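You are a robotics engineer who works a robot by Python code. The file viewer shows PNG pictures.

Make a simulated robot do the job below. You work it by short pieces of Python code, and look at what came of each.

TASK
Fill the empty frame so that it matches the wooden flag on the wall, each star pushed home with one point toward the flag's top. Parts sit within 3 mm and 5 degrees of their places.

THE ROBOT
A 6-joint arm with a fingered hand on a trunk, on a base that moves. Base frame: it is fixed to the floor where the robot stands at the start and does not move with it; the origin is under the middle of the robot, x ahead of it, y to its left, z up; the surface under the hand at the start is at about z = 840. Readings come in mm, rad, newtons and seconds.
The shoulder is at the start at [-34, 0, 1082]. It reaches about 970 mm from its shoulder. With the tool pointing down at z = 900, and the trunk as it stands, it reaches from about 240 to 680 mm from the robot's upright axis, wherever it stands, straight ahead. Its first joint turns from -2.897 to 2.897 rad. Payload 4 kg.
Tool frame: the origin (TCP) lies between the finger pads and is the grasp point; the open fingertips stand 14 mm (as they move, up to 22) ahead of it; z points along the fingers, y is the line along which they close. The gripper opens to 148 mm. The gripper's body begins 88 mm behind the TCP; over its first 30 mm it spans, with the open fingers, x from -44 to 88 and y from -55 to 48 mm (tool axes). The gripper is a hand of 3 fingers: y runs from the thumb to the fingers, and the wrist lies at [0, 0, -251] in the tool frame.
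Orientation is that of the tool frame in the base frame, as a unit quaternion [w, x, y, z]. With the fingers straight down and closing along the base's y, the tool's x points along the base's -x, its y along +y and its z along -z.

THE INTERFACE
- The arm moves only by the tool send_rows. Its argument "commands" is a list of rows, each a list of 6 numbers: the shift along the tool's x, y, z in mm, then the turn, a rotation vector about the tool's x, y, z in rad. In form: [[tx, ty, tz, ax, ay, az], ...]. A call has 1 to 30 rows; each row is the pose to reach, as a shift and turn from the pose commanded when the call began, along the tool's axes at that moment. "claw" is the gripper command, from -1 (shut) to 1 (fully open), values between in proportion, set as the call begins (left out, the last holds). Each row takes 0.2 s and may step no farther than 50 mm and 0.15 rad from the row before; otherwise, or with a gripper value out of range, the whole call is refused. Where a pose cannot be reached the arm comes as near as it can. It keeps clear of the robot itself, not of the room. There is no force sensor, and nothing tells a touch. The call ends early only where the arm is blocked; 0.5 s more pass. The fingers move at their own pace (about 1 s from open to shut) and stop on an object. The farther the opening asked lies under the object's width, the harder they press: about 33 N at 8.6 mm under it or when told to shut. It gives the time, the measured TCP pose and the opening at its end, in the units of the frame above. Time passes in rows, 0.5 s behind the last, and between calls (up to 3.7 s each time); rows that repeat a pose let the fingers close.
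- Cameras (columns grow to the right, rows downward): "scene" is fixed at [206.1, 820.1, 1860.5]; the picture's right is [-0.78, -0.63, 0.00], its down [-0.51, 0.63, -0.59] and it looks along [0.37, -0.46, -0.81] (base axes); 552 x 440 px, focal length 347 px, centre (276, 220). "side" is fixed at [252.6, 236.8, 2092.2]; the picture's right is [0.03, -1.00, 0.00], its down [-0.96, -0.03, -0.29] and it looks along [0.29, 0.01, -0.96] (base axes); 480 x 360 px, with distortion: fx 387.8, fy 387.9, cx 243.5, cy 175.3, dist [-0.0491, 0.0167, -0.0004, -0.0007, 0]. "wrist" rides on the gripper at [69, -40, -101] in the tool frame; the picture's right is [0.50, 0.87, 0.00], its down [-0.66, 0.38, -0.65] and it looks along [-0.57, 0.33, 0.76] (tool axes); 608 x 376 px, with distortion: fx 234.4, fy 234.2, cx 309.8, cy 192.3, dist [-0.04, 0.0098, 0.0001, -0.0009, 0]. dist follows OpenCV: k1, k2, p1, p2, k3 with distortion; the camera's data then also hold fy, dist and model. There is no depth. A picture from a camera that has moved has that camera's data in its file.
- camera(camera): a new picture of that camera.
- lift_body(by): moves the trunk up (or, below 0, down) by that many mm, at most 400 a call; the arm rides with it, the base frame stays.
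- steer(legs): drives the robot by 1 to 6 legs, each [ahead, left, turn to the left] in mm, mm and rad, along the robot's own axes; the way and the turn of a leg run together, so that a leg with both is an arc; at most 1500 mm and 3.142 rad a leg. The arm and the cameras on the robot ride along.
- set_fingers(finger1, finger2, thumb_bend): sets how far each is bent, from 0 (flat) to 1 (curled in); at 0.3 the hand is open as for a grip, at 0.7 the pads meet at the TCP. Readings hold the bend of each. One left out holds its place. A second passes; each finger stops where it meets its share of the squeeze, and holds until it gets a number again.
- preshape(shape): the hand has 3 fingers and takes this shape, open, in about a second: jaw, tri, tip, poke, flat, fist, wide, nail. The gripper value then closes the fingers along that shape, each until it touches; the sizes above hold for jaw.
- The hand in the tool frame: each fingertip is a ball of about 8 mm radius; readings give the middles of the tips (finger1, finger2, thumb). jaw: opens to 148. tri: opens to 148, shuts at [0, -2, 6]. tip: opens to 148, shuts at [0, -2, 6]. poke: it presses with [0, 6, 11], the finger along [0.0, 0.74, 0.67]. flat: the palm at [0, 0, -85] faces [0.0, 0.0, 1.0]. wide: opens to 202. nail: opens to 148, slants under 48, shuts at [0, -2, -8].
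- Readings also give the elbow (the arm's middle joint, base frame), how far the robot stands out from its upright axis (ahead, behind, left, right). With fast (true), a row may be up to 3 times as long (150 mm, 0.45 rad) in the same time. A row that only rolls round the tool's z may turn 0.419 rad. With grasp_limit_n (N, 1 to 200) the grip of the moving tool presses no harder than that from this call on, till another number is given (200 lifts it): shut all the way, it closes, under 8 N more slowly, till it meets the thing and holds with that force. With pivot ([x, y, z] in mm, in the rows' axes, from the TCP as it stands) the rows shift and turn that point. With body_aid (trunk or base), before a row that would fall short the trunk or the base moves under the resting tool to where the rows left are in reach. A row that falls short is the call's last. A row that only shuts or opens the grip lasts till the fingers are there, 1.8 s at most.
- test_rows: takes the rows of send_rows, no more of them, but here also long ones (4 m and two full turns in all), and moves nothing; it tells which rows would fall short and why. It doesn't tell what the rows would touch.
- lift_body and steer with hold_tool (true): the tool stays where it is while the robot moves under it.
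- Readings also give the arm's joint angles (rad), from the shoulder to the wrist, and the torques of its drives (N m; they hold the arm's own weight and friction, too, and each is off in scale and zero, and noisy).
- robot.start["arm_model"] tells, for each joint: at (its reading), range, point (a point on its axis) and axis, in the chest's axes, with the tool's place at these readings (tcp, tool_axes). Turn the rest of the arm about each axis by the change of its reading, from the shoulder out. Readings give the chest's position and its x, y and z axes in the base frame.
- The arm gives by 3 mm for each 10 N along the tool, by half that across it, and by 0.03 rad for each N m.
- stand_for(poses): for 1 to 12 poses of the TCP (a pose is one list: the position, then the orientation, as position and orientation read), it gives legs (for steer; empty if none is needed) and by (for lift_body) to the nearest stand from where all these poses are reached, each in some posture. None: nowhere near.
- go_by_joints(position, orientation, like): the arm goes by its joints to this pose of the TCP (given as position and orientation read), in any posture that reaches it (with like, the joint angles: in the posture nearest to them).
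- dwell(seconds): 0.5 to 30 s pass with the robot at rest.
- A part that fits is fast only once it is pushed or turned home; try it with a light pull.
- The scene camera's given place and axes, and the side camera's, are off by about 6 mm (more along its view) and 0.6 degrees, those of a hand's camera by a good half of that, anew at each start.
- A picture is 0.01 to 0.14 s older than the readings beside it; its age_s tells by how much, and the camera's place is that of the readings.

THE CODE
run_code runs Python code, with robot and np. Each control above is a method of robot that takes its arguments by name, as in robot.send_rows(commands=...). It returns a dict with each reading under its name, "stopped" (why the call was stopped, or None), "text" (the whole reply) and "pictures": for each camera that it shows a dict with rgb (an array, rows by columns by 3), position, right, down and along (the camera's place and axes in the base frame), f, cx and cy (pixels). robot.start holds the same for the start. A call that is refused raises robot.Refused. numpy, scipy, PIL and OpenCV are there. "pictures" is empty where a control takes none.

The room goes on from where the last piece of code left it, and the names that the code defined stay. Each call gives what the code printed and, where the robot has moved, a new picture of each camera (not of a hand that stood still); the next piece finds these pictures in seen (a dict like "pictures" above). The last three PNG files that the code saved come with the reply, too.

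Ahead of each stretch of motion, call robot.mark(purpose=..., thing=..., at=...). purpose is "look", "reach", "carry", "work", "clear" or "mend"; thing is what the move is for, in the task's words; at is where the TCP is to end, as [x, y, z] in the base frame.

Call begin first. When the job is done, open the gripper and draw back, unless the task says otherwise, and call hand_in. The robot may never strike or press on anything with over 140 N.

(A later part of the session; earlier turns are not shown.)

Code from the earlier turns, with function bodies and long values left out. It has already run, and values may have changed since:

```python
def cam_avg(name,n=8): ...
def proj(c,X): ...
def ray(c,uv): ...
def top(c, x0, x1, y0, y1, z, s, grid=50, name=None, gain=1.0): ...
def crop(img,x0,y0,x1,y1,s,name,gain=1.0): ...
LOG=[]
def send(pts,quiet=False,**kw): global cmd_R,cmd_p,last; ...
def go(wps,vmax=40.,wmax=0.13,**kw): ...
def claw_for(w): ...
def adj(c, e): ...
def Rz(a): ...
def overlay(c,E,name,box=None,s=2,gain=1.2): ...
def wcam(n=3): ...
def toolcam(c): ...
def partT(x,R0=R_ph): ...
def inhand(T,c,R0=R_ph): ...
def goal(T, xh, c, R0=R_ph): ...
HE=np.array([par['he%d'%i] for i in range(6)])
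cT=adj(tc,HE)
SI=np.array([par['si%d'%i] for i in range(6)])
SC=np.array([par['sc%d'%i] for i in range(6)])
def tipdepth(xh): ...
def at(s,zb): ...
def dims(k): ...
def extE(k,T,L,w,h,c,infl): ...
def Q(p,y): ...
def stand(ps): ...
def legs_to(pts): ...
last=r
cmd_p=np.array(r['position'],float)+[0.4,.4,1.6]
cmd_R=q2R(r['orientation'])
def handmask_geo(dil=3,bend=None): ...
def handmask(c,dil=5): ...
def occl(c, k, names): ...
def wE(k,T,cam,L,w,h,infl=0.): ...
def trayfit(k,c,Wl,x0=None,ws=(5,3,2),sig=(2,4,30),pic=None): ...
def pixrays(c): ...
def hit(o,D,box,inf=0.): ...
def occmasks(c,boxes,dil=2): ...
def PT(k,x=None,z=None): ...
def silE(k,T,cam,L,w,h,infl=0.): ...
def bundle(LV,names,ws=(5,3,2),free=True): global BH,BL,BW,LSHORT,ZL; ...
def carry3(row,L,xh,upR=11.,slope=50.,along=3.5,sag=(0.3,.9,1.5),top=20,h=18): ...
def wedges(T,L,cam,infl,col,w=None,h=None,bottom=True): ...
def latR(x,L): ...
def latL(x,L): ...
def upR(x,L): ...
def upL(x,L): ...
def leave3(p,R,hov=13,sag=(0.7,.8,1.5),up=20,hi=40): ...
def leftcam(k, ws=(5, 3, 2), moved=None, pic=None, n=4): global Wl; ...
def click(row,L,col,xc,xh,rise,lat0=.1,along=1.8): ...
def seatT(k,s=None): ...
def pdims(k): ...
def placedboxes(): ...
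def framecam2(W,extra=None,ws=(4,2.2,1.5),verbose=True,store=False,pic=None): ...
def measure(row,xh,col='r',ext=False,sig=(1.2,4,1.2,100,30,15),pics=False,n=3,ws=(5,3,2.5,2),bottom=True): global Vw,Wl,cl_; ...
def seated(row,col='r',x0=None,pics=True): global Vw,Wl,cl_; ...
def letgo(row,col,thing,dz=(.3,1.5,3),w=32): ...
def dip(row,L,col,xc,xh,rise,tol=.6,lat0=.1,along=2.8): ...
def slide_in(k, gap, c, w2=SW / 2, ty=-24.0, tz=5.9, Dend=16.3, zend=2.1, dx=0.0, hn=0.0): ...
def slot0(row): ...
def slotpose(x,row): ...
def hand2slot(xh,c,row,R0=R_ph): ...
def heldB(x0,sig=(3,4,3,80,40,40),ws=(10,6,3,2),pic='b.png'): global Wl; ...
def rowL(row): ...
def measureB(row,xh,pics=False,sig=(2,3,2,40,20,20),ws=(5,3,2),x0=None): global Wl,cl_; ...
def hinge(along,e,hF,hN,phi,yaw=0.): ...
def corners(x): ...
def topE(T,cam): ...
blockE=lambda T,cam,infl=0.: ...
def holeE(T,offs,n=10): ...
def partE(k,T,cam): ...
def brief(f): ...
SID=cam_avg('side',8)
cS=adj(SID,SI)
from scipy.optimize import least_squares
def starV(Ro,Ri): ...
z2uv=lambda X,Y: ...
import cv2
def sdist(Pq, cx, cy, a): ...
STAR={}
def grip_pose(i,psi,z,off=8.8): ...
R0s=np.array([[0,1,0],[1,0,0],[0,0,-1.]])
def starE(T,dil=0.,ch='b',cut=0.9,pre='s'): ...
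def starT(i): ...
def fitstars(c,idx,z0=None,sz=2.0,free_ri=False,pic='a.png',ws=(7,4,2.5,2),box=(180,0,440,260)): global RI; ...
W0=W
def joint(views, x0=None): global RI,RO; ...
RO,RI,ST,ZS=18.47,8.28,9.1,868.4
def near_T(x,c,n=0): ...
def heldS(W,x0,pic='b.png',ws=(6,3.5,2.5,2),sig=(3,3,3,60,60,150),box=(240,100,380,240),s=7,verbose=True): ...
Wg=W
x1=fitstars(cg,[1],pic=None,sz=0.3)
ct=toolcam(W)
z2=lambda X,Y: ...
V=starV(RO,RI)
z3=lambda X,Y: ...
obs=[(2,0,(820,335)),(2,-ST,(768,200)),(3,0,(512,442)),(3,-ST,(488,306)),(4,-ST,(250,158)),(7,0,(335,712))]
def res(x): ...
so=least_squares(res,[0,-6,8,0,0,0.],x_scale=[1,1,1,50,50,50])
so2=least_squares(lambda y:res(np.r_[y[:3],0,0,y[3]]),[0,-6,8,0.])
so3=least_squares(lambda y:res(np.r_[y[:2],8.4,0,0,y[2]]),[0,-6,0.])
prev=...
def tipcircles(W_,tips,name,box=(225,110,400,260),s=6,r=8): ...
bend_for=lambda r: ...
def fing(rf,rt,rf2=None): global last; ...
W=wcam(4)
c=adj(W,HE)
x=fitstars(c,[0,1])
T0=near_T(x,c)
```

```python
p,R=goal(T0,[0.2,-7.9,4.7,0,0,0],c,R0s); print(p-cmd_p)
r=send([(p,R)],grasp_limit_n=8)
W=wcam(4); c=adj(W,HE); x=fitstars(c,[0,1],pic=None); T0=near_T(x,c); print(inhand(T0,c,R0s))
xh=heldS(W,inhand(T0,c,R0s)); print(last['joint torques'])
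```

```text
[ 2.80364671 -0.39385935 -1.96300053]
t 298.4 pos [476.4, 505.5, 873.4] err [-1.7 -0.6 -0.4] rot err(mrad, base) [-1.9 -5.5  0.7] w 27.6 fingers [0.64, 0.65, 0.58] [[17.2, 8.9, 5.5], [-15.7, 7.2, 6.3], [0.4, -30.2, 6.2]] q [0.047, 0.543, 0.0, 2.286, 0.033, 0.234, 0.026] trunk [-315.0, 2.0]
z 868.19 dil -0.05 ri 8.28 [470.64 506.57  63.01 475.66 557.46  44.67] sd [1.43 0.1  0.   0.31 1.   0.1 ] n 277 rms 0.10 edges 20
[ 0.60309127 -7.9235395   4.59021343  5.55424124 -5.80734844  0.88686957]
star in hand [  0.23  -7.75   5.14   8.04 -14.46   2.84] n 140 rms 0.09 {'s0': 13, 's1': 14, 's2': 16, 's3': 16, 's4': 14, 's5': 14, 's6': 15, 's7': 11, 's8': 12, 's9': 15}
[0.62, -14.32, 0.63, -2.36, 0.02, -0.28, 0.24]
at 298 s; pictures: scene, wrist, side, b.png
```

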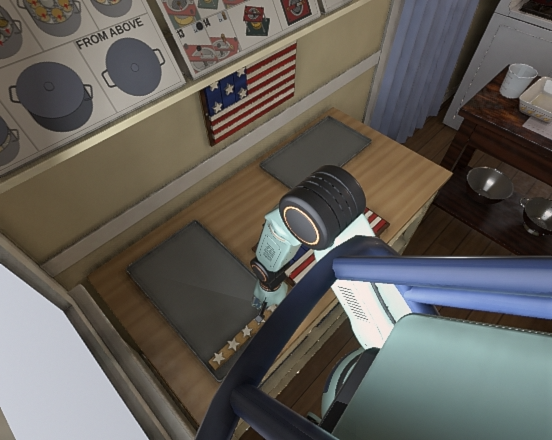

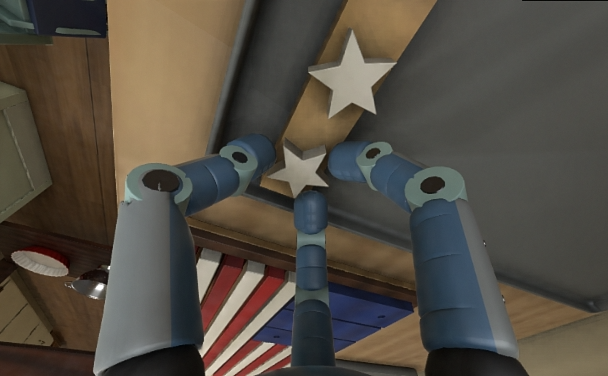

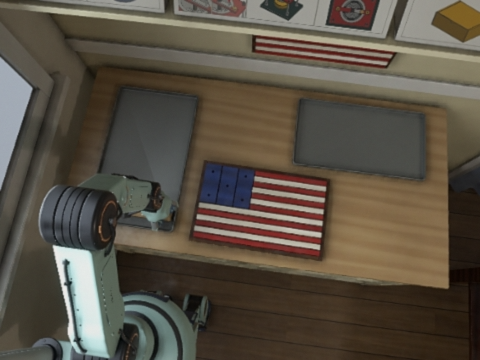

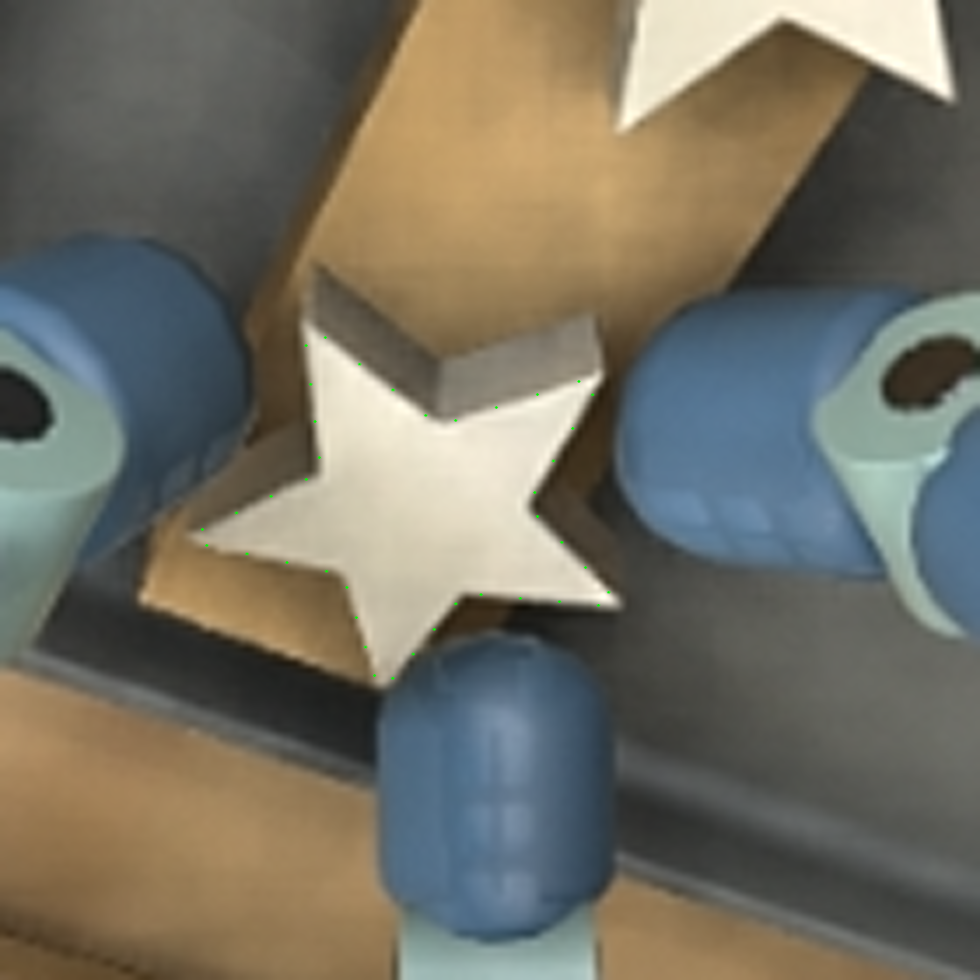

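```python
r=fing(8.5,21)
W=wcam(4); c=adj(W,HE)
def heldS2(W,x0,pic='b.png',ws=(4,3,2.2,1.8),sig=(2,2,1.0,60,60,100),box=(260,120,360,220),s=10,verbose=True,tips=None):
    ct=toolcam(W); m=np.zeros((376,608),bool)
    im=np.asarray(W['rgb'],float); m=(im[...,2]>im[...,0]*1.12+4)
    return ct,m
crop(W['rgb'],260,120,360,220,10,'a.png',1.6)
xh=heldS(W,xh,ws=(4,3,2.2,1.8),sig=(2,2,1,50,50,80),box=(260,120,360,220),s=10)
```

```text
t 299.7 pos [474.7, 505.8, 874.5] err [-3.4 -0.3  0.7] fingers [0.64, 0.65, 0.62] [[15.5, 8.9, 5.5], [-13.8, 8.5, 6.3], [-0.9, -22.0, 5.1]] None
star in hand [ -0.5   -4.85   5.4  106.34 -31.06  -9.27] n 120 rms 0.33 {'s0': 12, 's1': 14, 's2': 16, 's3': 14, 's4': 2, 's5': 11, 's6': 14, 's7': 11, 's8': 12, 's9': 14}
at 300 s; pictures: scene, wrist, side, a.png, b.png
```

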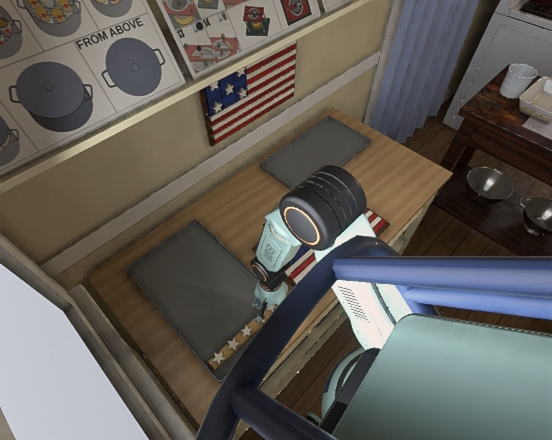

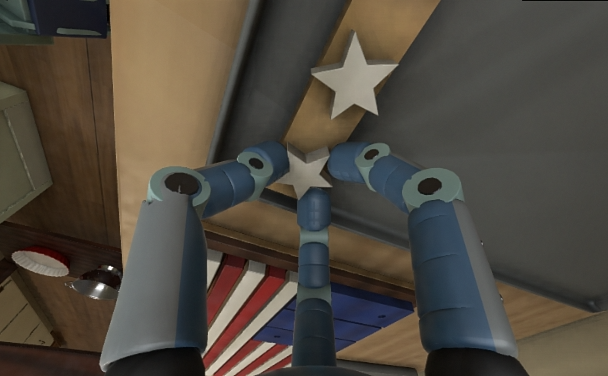

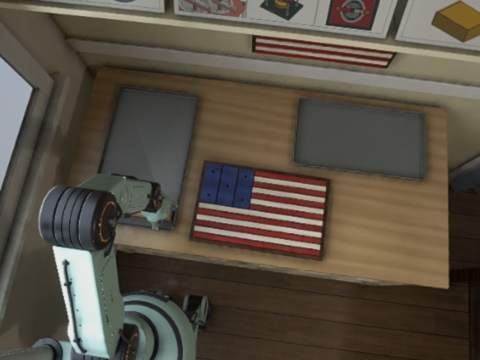

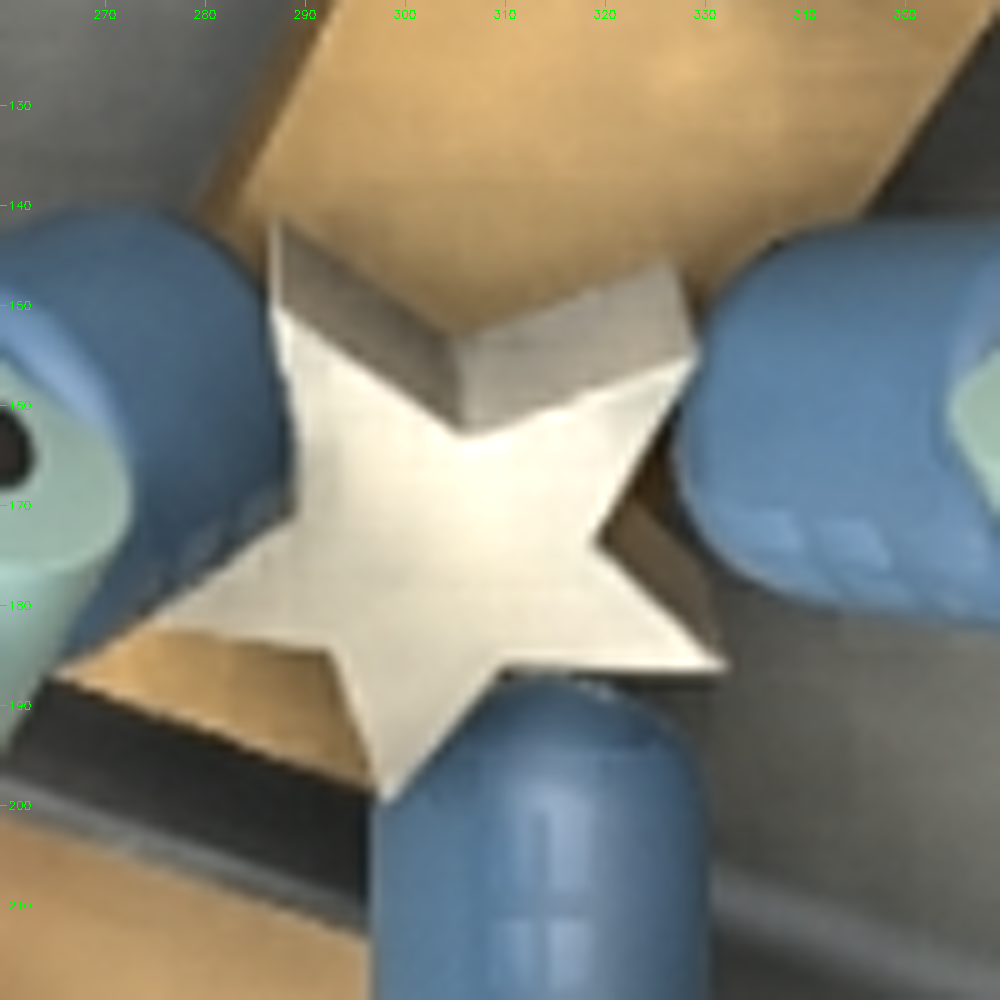

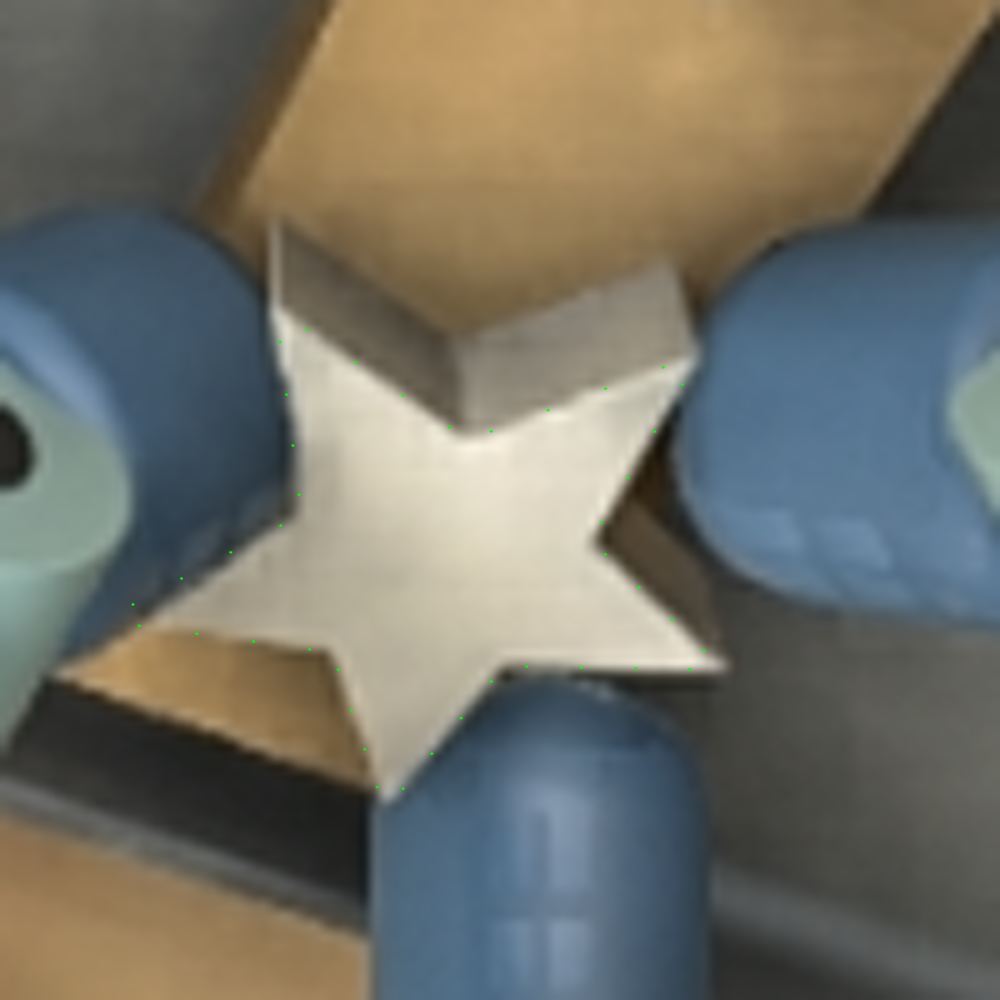

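```python
robot.mark(purpose='carry',thing='star',at=[float(v) for v in cmd_p+[0,0,7]])
p0=cmd_p+[-0.8,0,0]
r=send([(p0+[0,0,3],cmd_R),(p0+[0,0,8],cmd_R)])
W=wcam(4); c=adj(W,HE)
def bluemask(W,dil=1):
    im=np.asarray(W['rgb'],float); m=(im[...,2]>im[...,0]*1.15+4)
    return cv2.dilate(m.astype(np.uint8),np.ones((2*dil+1,2*dil+1),np.uint8))>0
crop(W['rgb'],260,110,360,210,10,'a.png',1.5)
xh=heldS(W,xh,ws=(4,3,2.2,1.8),sig=(2,2,1.5,100,100,80),box=(260,110,360,210),s=10)
```

```text
t 300.5 pos [476.9, 503.9, 881.8] err [-0.4 -2.2  0. ] rot err(mrad, base) [-0.6 -7.   0.7] w 19.9 fingers [0.64, 0.66, 0.64] [[15.8, 9.9, 6.2], [-12.2, 10.6, 5.9], [-0.2, -20.7, 8.0]] q [0.049, 0.524, 0.0, 2.29, 0.033, 0.25, 0.024] trunk [-315.0, 2.0]
star in hand [  0.73  -3.82   7.79 215.15  -4.68 -21.8 ] n 97 rms 0.29 {'s0': 11, 's1': 14, 's2': 16, 's3': 12, 's6': 8, 's7': 10, 's8': 12, 's9': 14}
at 301 s; pictures: scene, wrist, side, a.png, b.png
```

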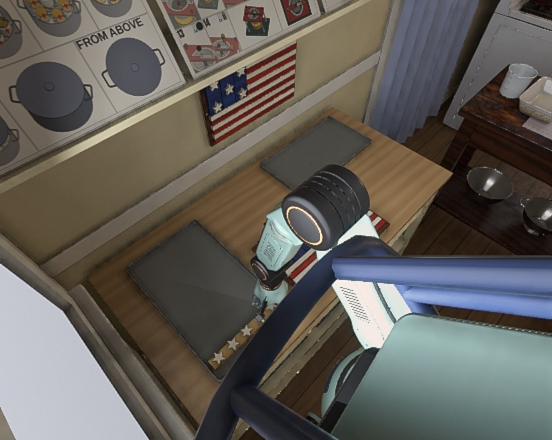

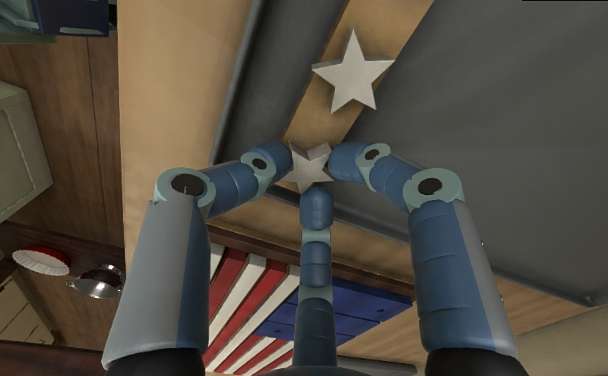

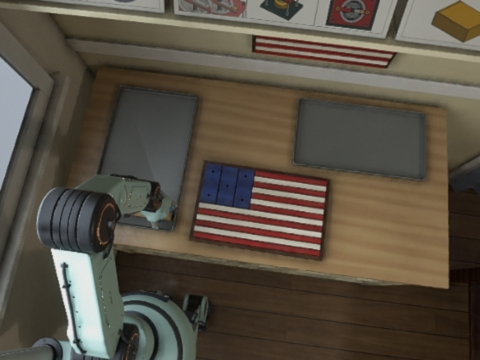

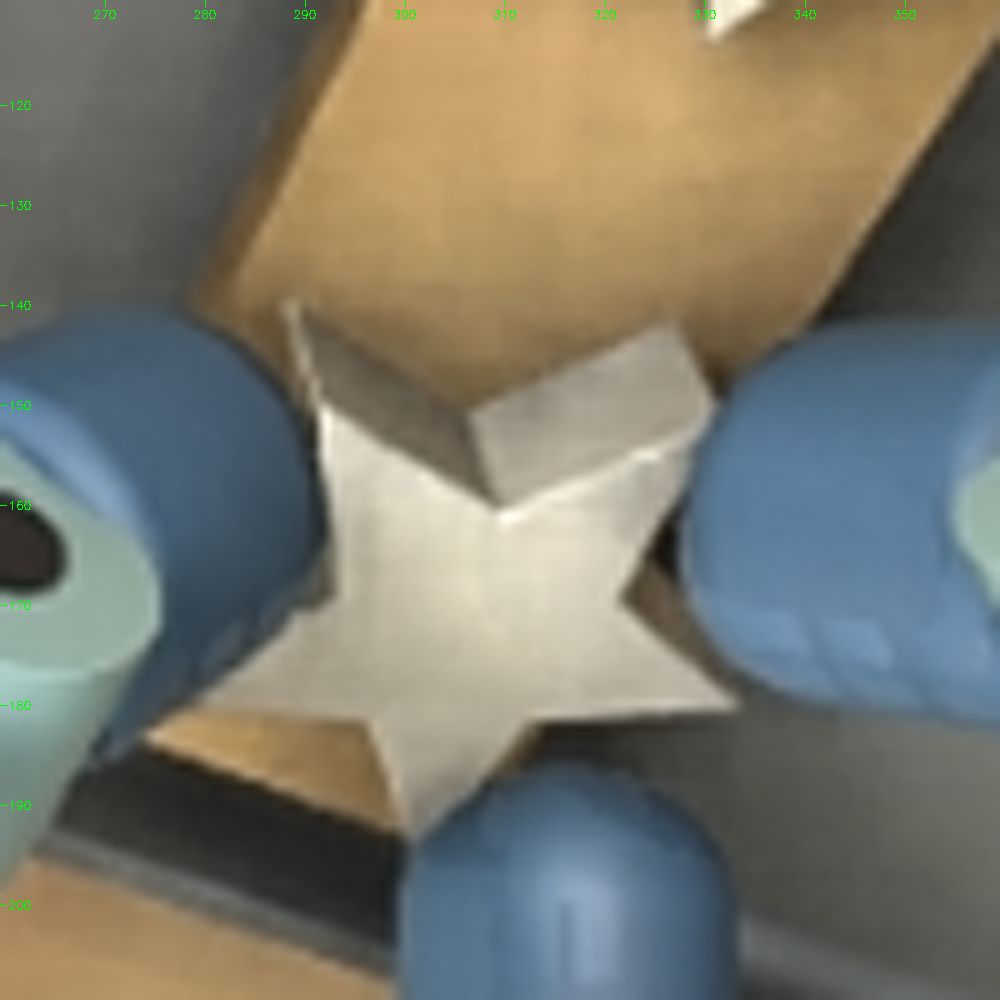

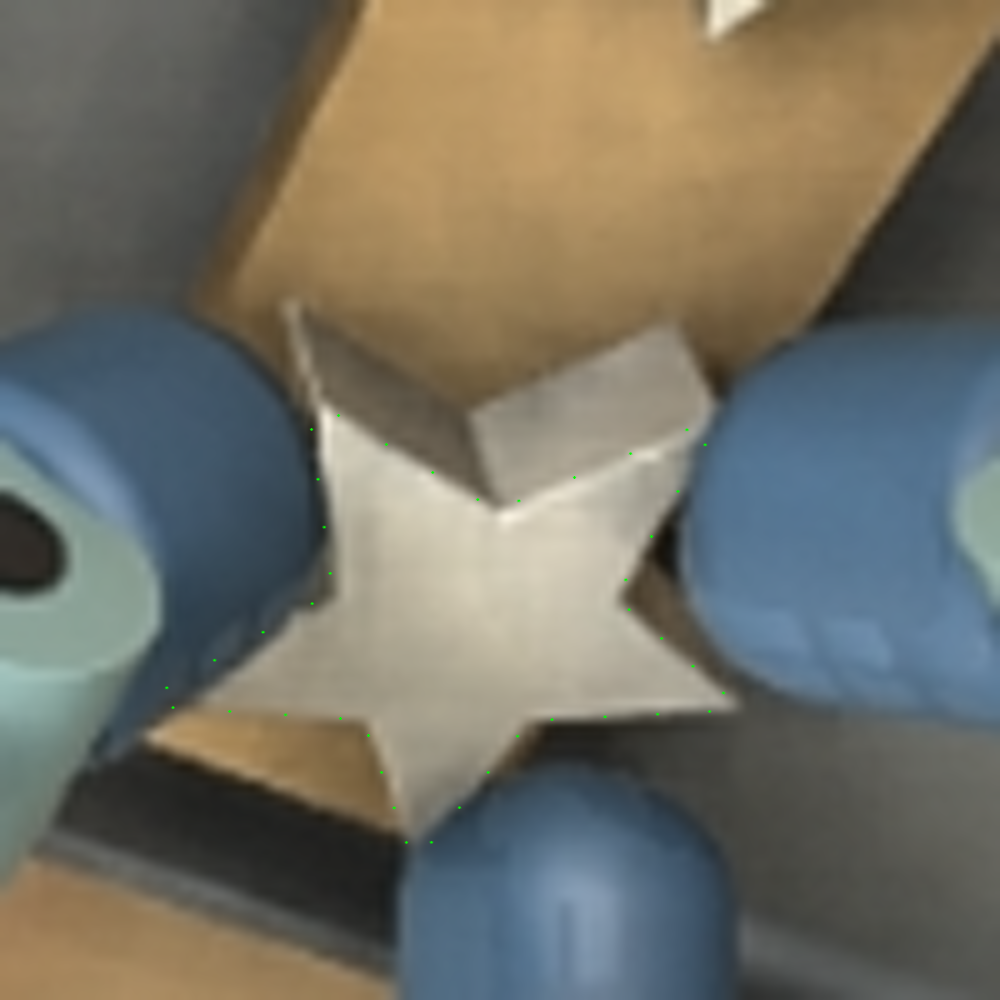

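```python
robot.mark(purpose='mend',thing='star',at=[float(v) for v in cmd_p-[0,0,5.5]])
r=send([(cmd_p-[0,0,5.5],cmd_R)])
r=robot.preshape(shape='nail'); last=r; print(r['position'],r['fingertips'])
r=send([(cmd_p,cmd_R)],claw=claw_for(42))
W=wcam(4); c=adj(W,HE)
crop(W['rgb'],180,70,440,280,4,'a.png',1.5)
```

```text
t 301.4 pos [476.0, 505.4, 875.3] err [-1.3 -0.7 -1. ] rot err(mrad, base) [-0.4 -4.2 -2.1] w 19.9 fingers [0.64, 0.66, 0.63] [[15.8, 9.9, 6.2], [-12.8, 9.9, 5.4], [0.1, -20.6, 6.6]] q [0.049, 0.538, 0.0, 2.29, 0.035, 0.237, 0.023] trunk [-315.0, 2.0]
[476.1, 505.3, 875.1] [[69.2, 40.3, 7.0], [-69.0, 40.4, 6.4], [0.1, -79.8, 7.1]]
t 305.3 pos [476.2, 505.4, 875.2] err [-1.1 -0.7 -1.1] rot err(mrad, base) [-0.4 -4.2 -2.1] w 41.7 nail [0.63, 0.63, 0.51] [[25.2, 14.8, -10.0], [-25.9, 15.5, -7.6], [-0.3, -29.2, -8.1]] q [0.049, 0.538, 0.0, 2.29, 0.035, 0.236, 0.023] trunk [-315.0, 2.0]
at 305 s; pictures: scene, wrist, side, a.png
```

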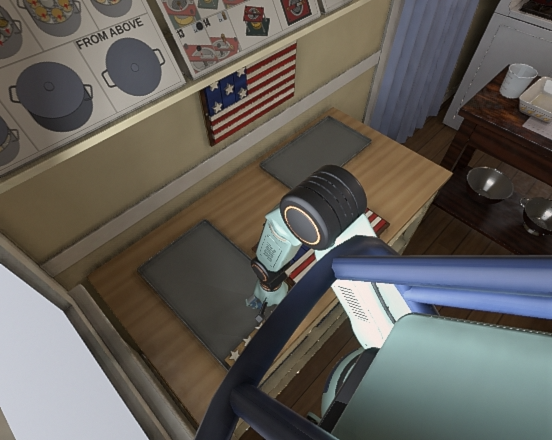

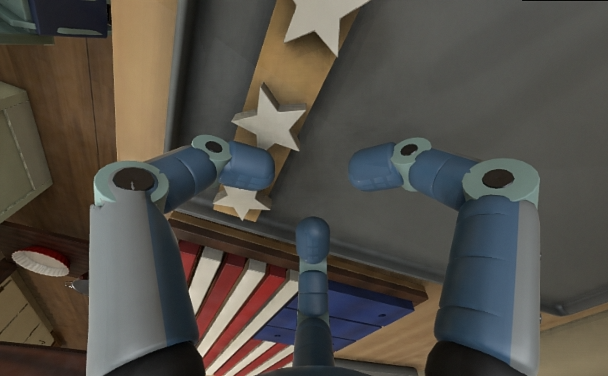

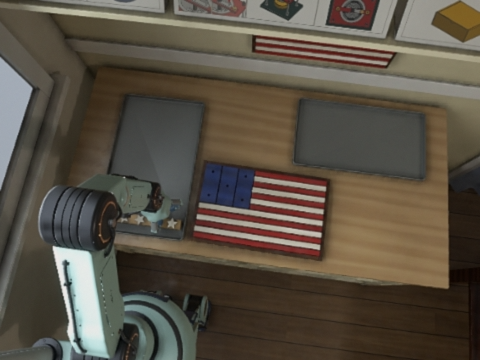

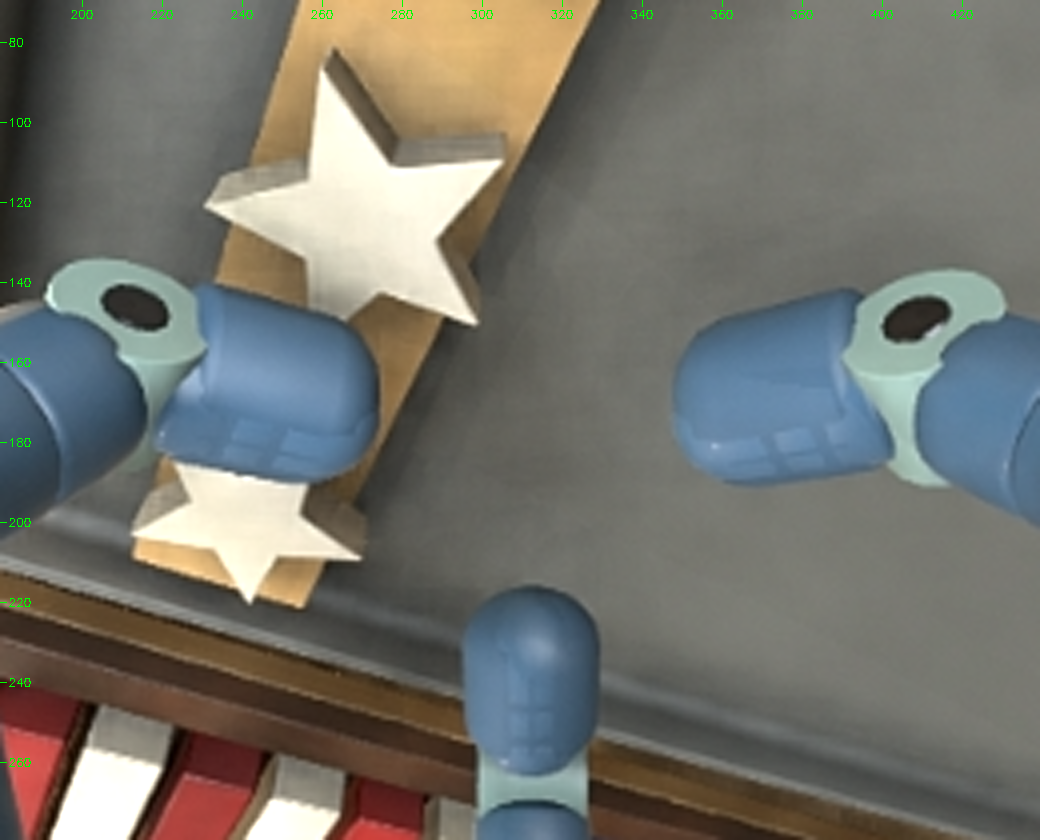

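```python
SID2=cam_avg('side',8); SCN2=cam_avg('scene',8); cS2=adj(SID2,SI); cC2=adj(SCN2,SC)
top(cS,380,900,130,790,850,1.6,50,'a.png',1.4)
top(cS2,380,900,130,790,850,1.6,50,'b.png',1.4)
A=np.asarray(SID['rgb'],float); B=np.asarray(SID2['rgb'],float)
crop(np.clip(128+2*(B*A.mean()/B.mean()-A),0,255),60,70,360,280,4,'c.png')
```

```text
at 305 s; pictures: a.png, b.png, c.png
```

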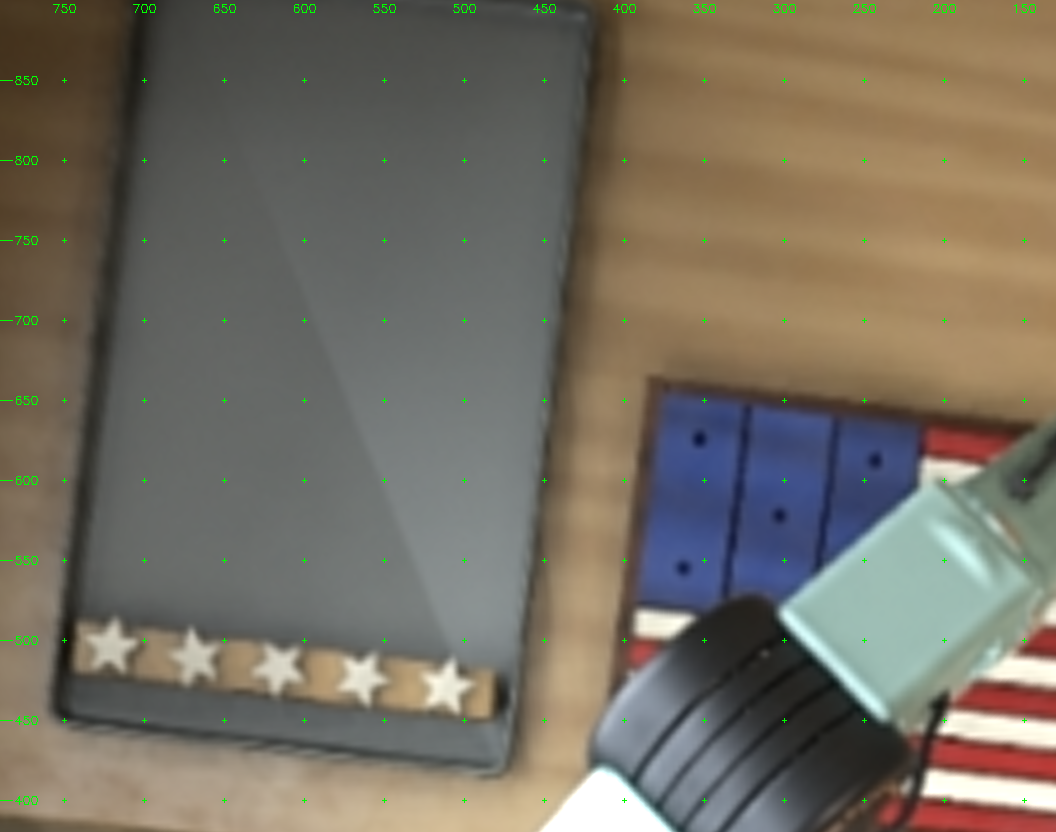

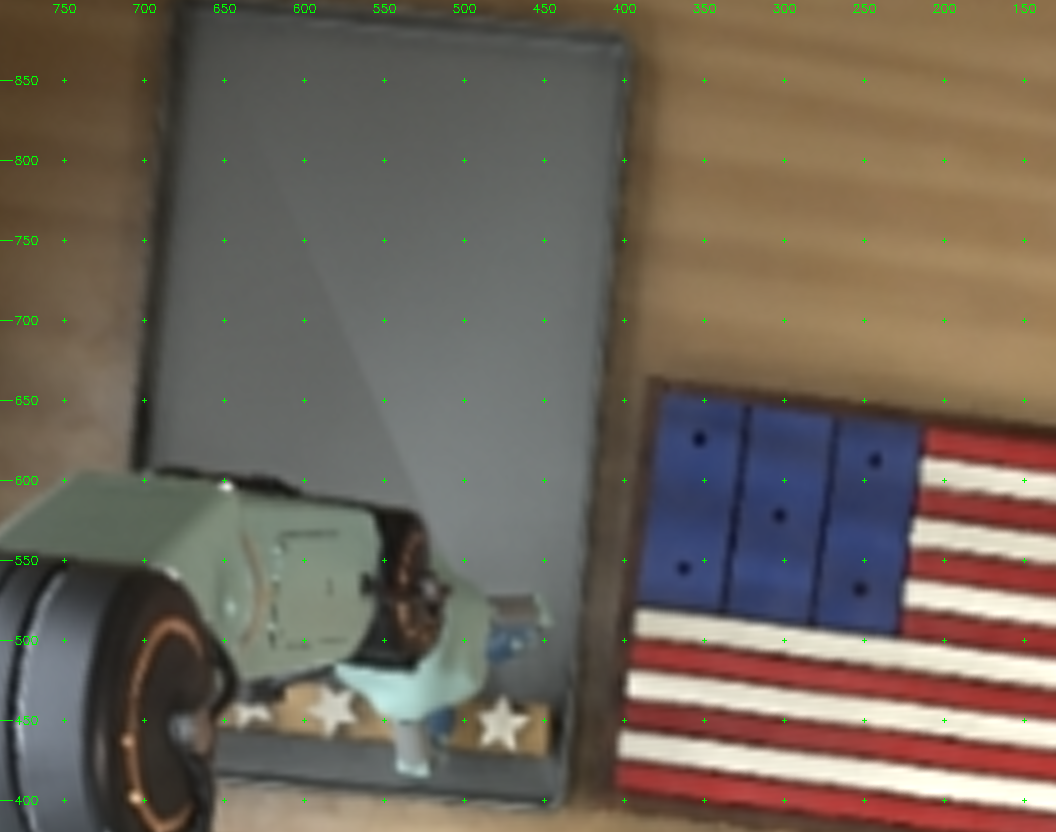

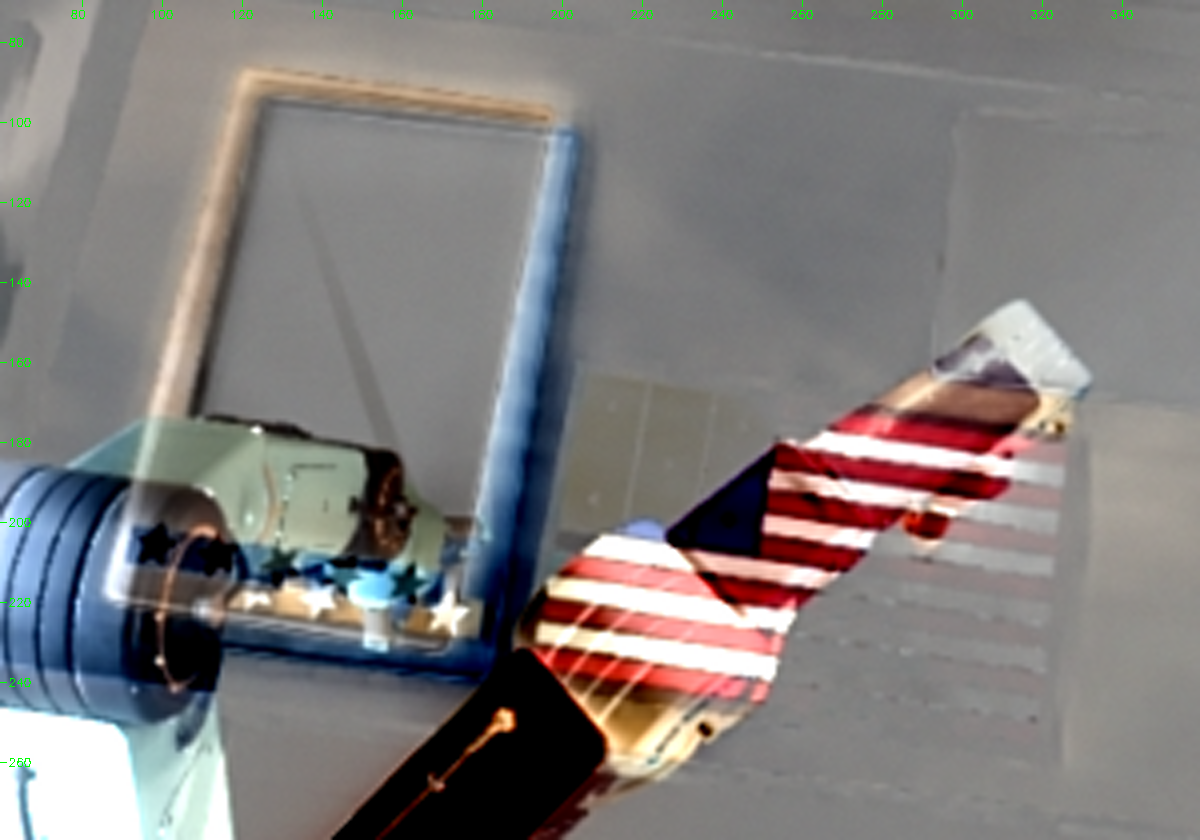

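```python
Wn=W
ct=toolcam(W)
def onplane(ct,uv,n,dd):
    v=np.array(ray(ct,uv)).reshape(3); o=ct['position']; n=np.array(n,float); return o+v*(dd-o@n)/(v@n)
for nm,uvs in (('nail',[(213.2,146.3),(134,179)]),('jaw42',[(241.5,158),(162,179)])):
    for xx in (9,11,13): print(nm,xx,[onplane(ct,u,[1,0,0],xx).round(1) for u in uvs])
# start picture against the picture before the slide
S00=robot.start['pictures']['side']; top(adj(S00,SI),380,900,380,790,850,1.6,50,'a.png',1.4)
d_=np.array([-22,-33.]); th=np.radians(1.6)
piv=np.array([470,507.])
for i in range(5):
    STAR[i][:2]=piv+d_+Rz(th)[:2,:2]@(STAR[i][:2]+([0,0] if i<2 else [2,0])-piv); STAR[i][2]+=1.6
STAR[0][0]-=1
x=fitstars(c,[0,1,2],ws=(10,7,4,2.5,2),pic='b.png',box=(150,0,410,260))
```

```text
nail 9 [array([  9. , -49.6, -15.7]), array([  9. , -62.9, -44.9])]
nail 11 [array([ 11. , -49.3, -18.4]), array([ 11. , -62.1, -46.7])]
nail 13 [array([ 13. , -49. , -21.2]), array([ 13. , -61.3, -48.4])]
jaw42 9 [array([  9. , -38.2, -15.3]), array([  9. , -57.1, -41.2])]
jaw42 11 [array([ 11. , -38.3, -18.1]), array([ 11. , -56.5, -43.1])]
jaw42 13 [array([ 13. , -38.3, -20.8]), array([ 13. , -55.9, -45. ])]
z 868.37 dil -0.03 ri 8.28 [444.26 474.11  65.41 449.29 525.18  46.98 453.48 575.83  25.63] sd [1.4  0.1  0.   0.07 1.4  0.17] n 282 rms 0.20 edges 25
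at 305 s; pictures: a.png, b.png
```

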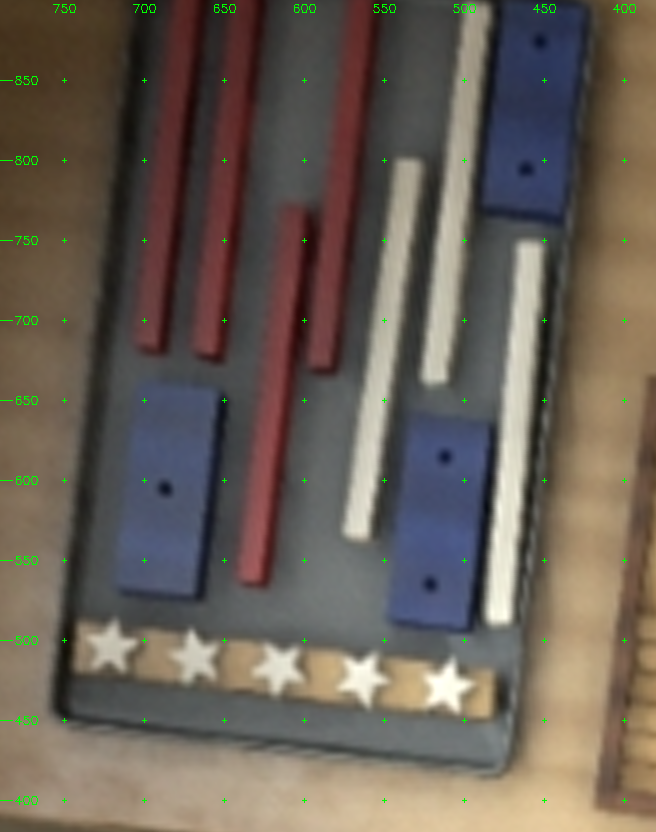

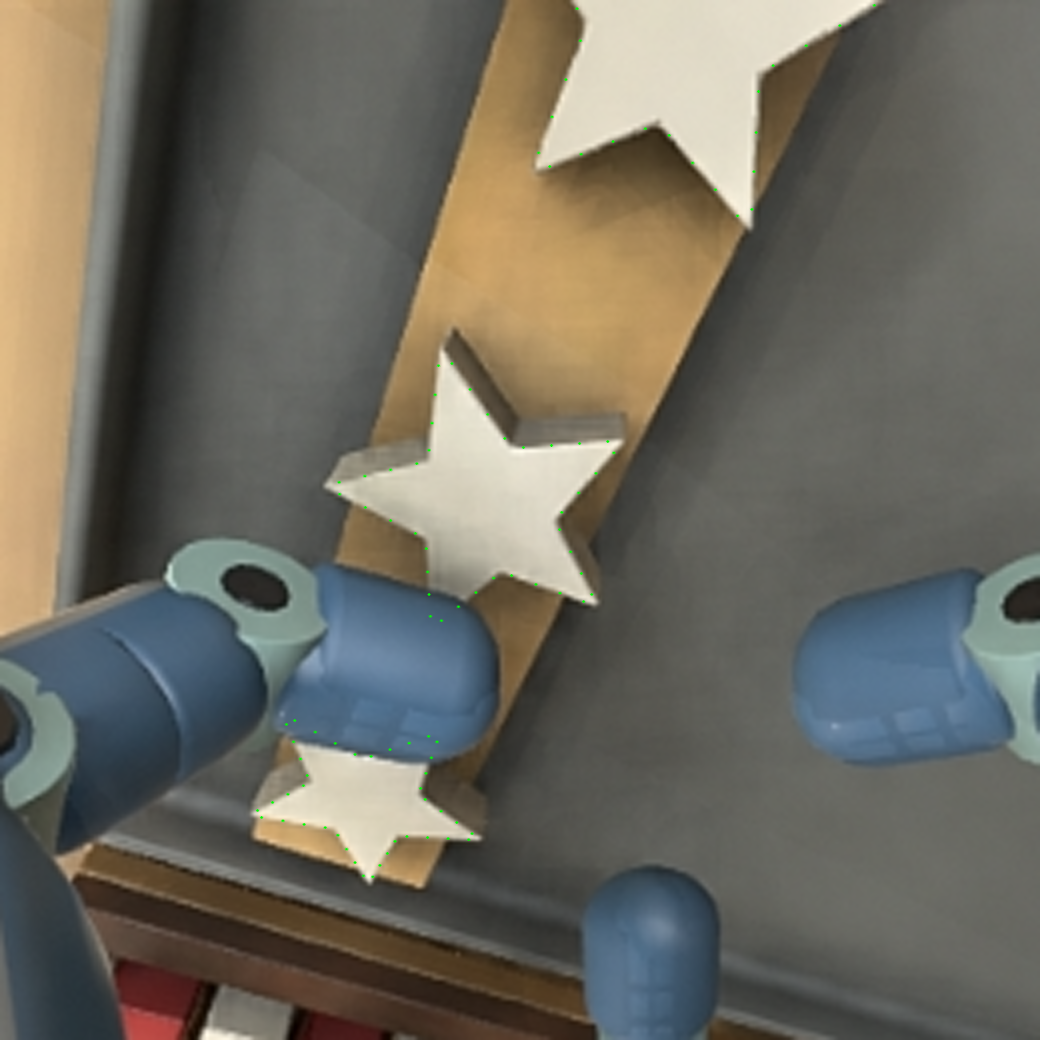

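```python
def tipmask(tips=None,slant=None,r=9.6,dil=0):
    tips=np.array(last['fingertips'] if tips is None else tips,float); m=np.zeros((376,608),np.uint8)
    sl=np.radians((67 if last['shape']=='nail' else 24) if slant is None else slant)
    for t,a in zip(tips,np.radians([30,150,270])):
        e=np.array([np.cos(a),np.sin(a),0]); ax=e*np.sin(sl)+[0,0,-np.cos(sl)]
        for s in np.linspace(1.6,30,15):
            X=t+ax*s; u=proj(cT,X[None])[0]; rr=234*r/np.linalg.norm(X-cT['position'])+dil
            cv2.circle(m,(int(round(u[0]*8)),int(round(u[1]*8))),int(rr*8),1,-1,cv2.LINE_8,3)
    m[:3]=1
    return m>0
_hm_old=handmask
def handmask(c,dil=5):
    if c['rgb'].shape[1]==608 and last['shape']=='nail':
        m=tipmask(dil=dil+1).astype(np.uint8)
        for poly in ([(205,128),(232,150),(215,200),(160,215),(205,376),(80,376),(85,165)],[(412,130),(388,150),(405,200),(460,215),(420,376),(545,376),(545,160)],[(290,240),(335,240),(345,376),(280,376)]):
            cv2.fillPoly(m,[np.array(poly,np.int32)],1)
        return cv2.dilate(m,np.ones((5,5),np.uint8))>0 if dil>2 else m>0
    return _hm_old(c,dil)
def upd(x,idx):
    for n,i in enumerate(idx): STAR[i]=x[3+3*n:6+3*n].copy()
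upd(x,[0,1,2]); T0=near_T(x,c)
def clearance(i,R,delta,r0,others):
    O=np.r_[STAR[i][:2],0]+R[:,1]*delta; o=[]
    for a in np.radians([30,150,270]):
        e=R@np.array([np.cos(a),np.sin(a),0]); Pq=np.array([(O+e*s)[:2] for s in np.arange(r0-12,r0+32,2)])
        o.append(min([sdist(Pq,*STAR[j][:2],np.radians(STAR[j][2])).min()-10.5 for j in others]+[99]))
    return np.round(o,1)
p,R=goal(T0,[0,-4.2,-6.5,0,0,0],c,R0s); print(p,clearance(0,R,4.2,24.5,[1]))
robot.mark(purpose='mend',thing='star',at=[float(v) for v in p])
r=go([(cmd_p*.5+p*.5+[0,0,8],R,25),(p+[0,0,12],R,25)],claw=claw_for(33))
W=wcam(4); c=adj(W,HE); x=fitstars(c,[0,1]); T0=near_T(x,c); upd(x,[0,1]); print(inhand(T0,c,R0s))
```

```text
[447.85301019 475.73775639 863.29089386] [ 1.5 34.6 23.1]
t 306.2 pos [447.7, 475.9, 874.7] err [-0.2  0.2 -0.6] rot err(mrad, base) [ 0.9 -5.2 -6. ] w 35.0 nail [0.66, 0.66, 0.54] [[21.7, 12.4, -9.1], [-20.5, 11.5, -8.6], [0.0, -24.2, -8.8]] q [0.138, 0.52, 0.0, 2.363, 0.054, 0.187, -0.119] trunk [-315.0, 2.0]
z 868.44 dil 0.01 ri 8.28 [444.76 474.74  65.29 449.76 525.81  47.22] sd [1.42 0.1  0.   0.38 1.03 0.12] n 248 rms 0.09 edges 20
[-1.95929203 -4.60795223  5.09621993  2.00334425 -0.4463239  -2.99001372]
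at 306 s; pictures: scene, wrist, side, a.png
```

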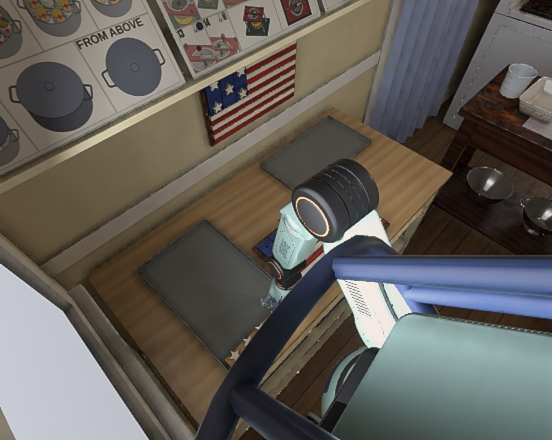

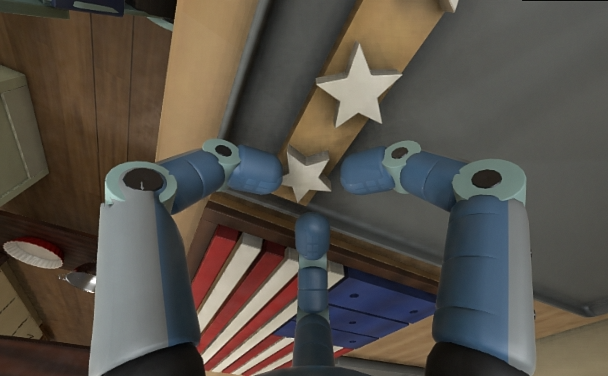

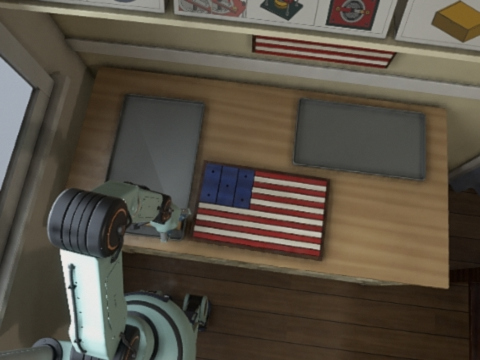

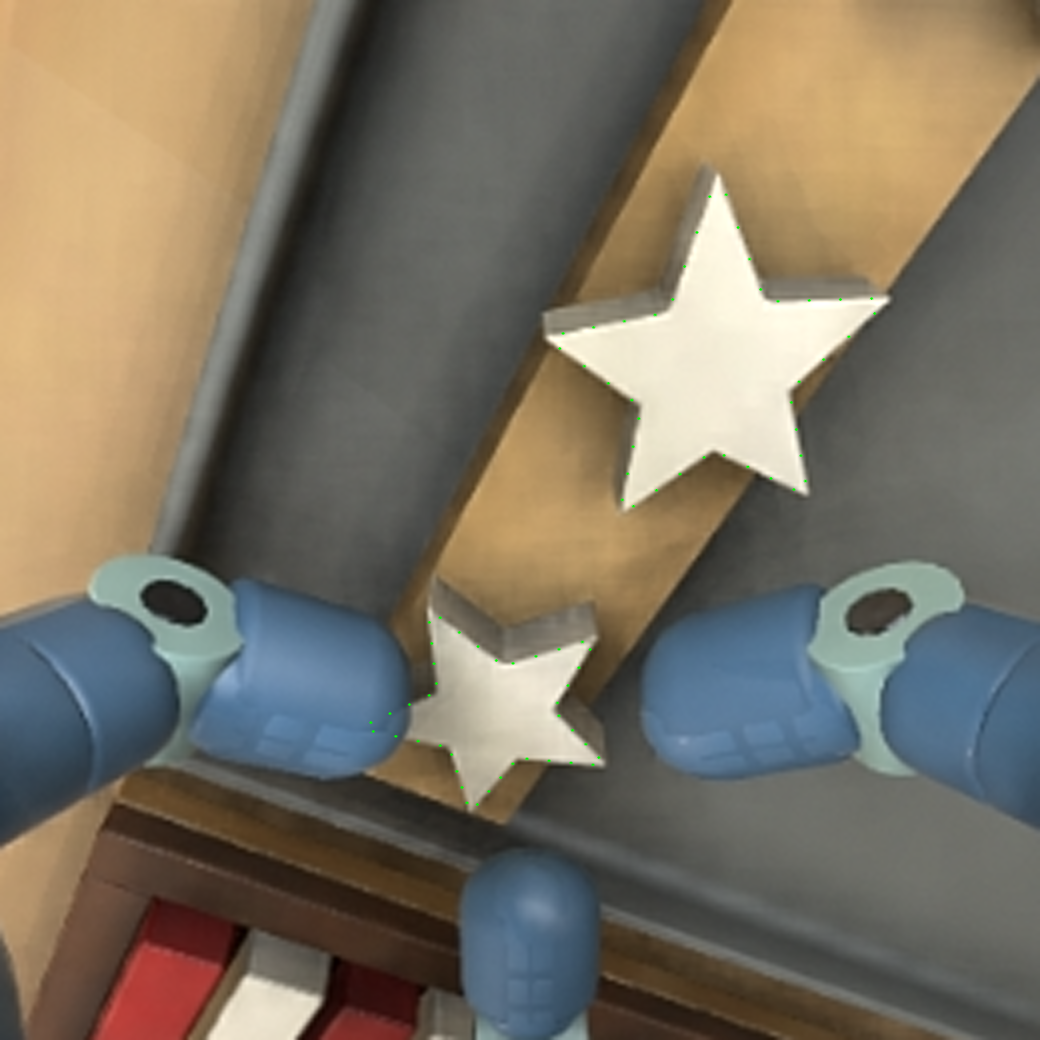

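```python
p,R=goal(T0,[0,-4.2,-8.2,0,0,0],c,R0s); print(p-cmd_p)
r=send([(p+[0,0,8],R),(p+[0,0,2.5],R),(p,R)],grasp_limit_n=5)
W=wcam(4); c=adj(W,HE); x=fitstars(c,[0,1]); T0=near_T(x,c); print(inhand(T0,c,R0s)); print(last['joint torques'])
```

```text
[ -0.62771852  -1.8828257  -13.30631776]
t 307.1 pos [444.6, 473.5, 859.3] err [-2.6 -0.4 -2.7] rot err(mrad, base) [ 1.6  1.2 -2.1] w 32.9 nail [0.66, 0.66, 0.54] [[21.0, 12.2, -8.1], [-21.6, 12.2, -8.3], [0.3, -24.0, -8.8]] q [0.147, 0.564, 0.0, 2.353, 0.056, 0.164, -0.136] trunk [-315.0, 2.0]
z 868.50 dil 0.01 ri 8.28 [444.39 474.34  65.46 449.43 525.47  47.14] sd [1.32 0.11 0.   0.42 1.05 0.11] n 285 rms 0.08 edges 20
[  1.34528215  -3.08926738  -8.27510887 -10.96670792   0.32921172  -0.74690631]
[0.52, -14.67, 0.75, -1.66, 0.02, -0.17, 0.24]
at 307 s; pictures: scene, wrist, side, a.png
```

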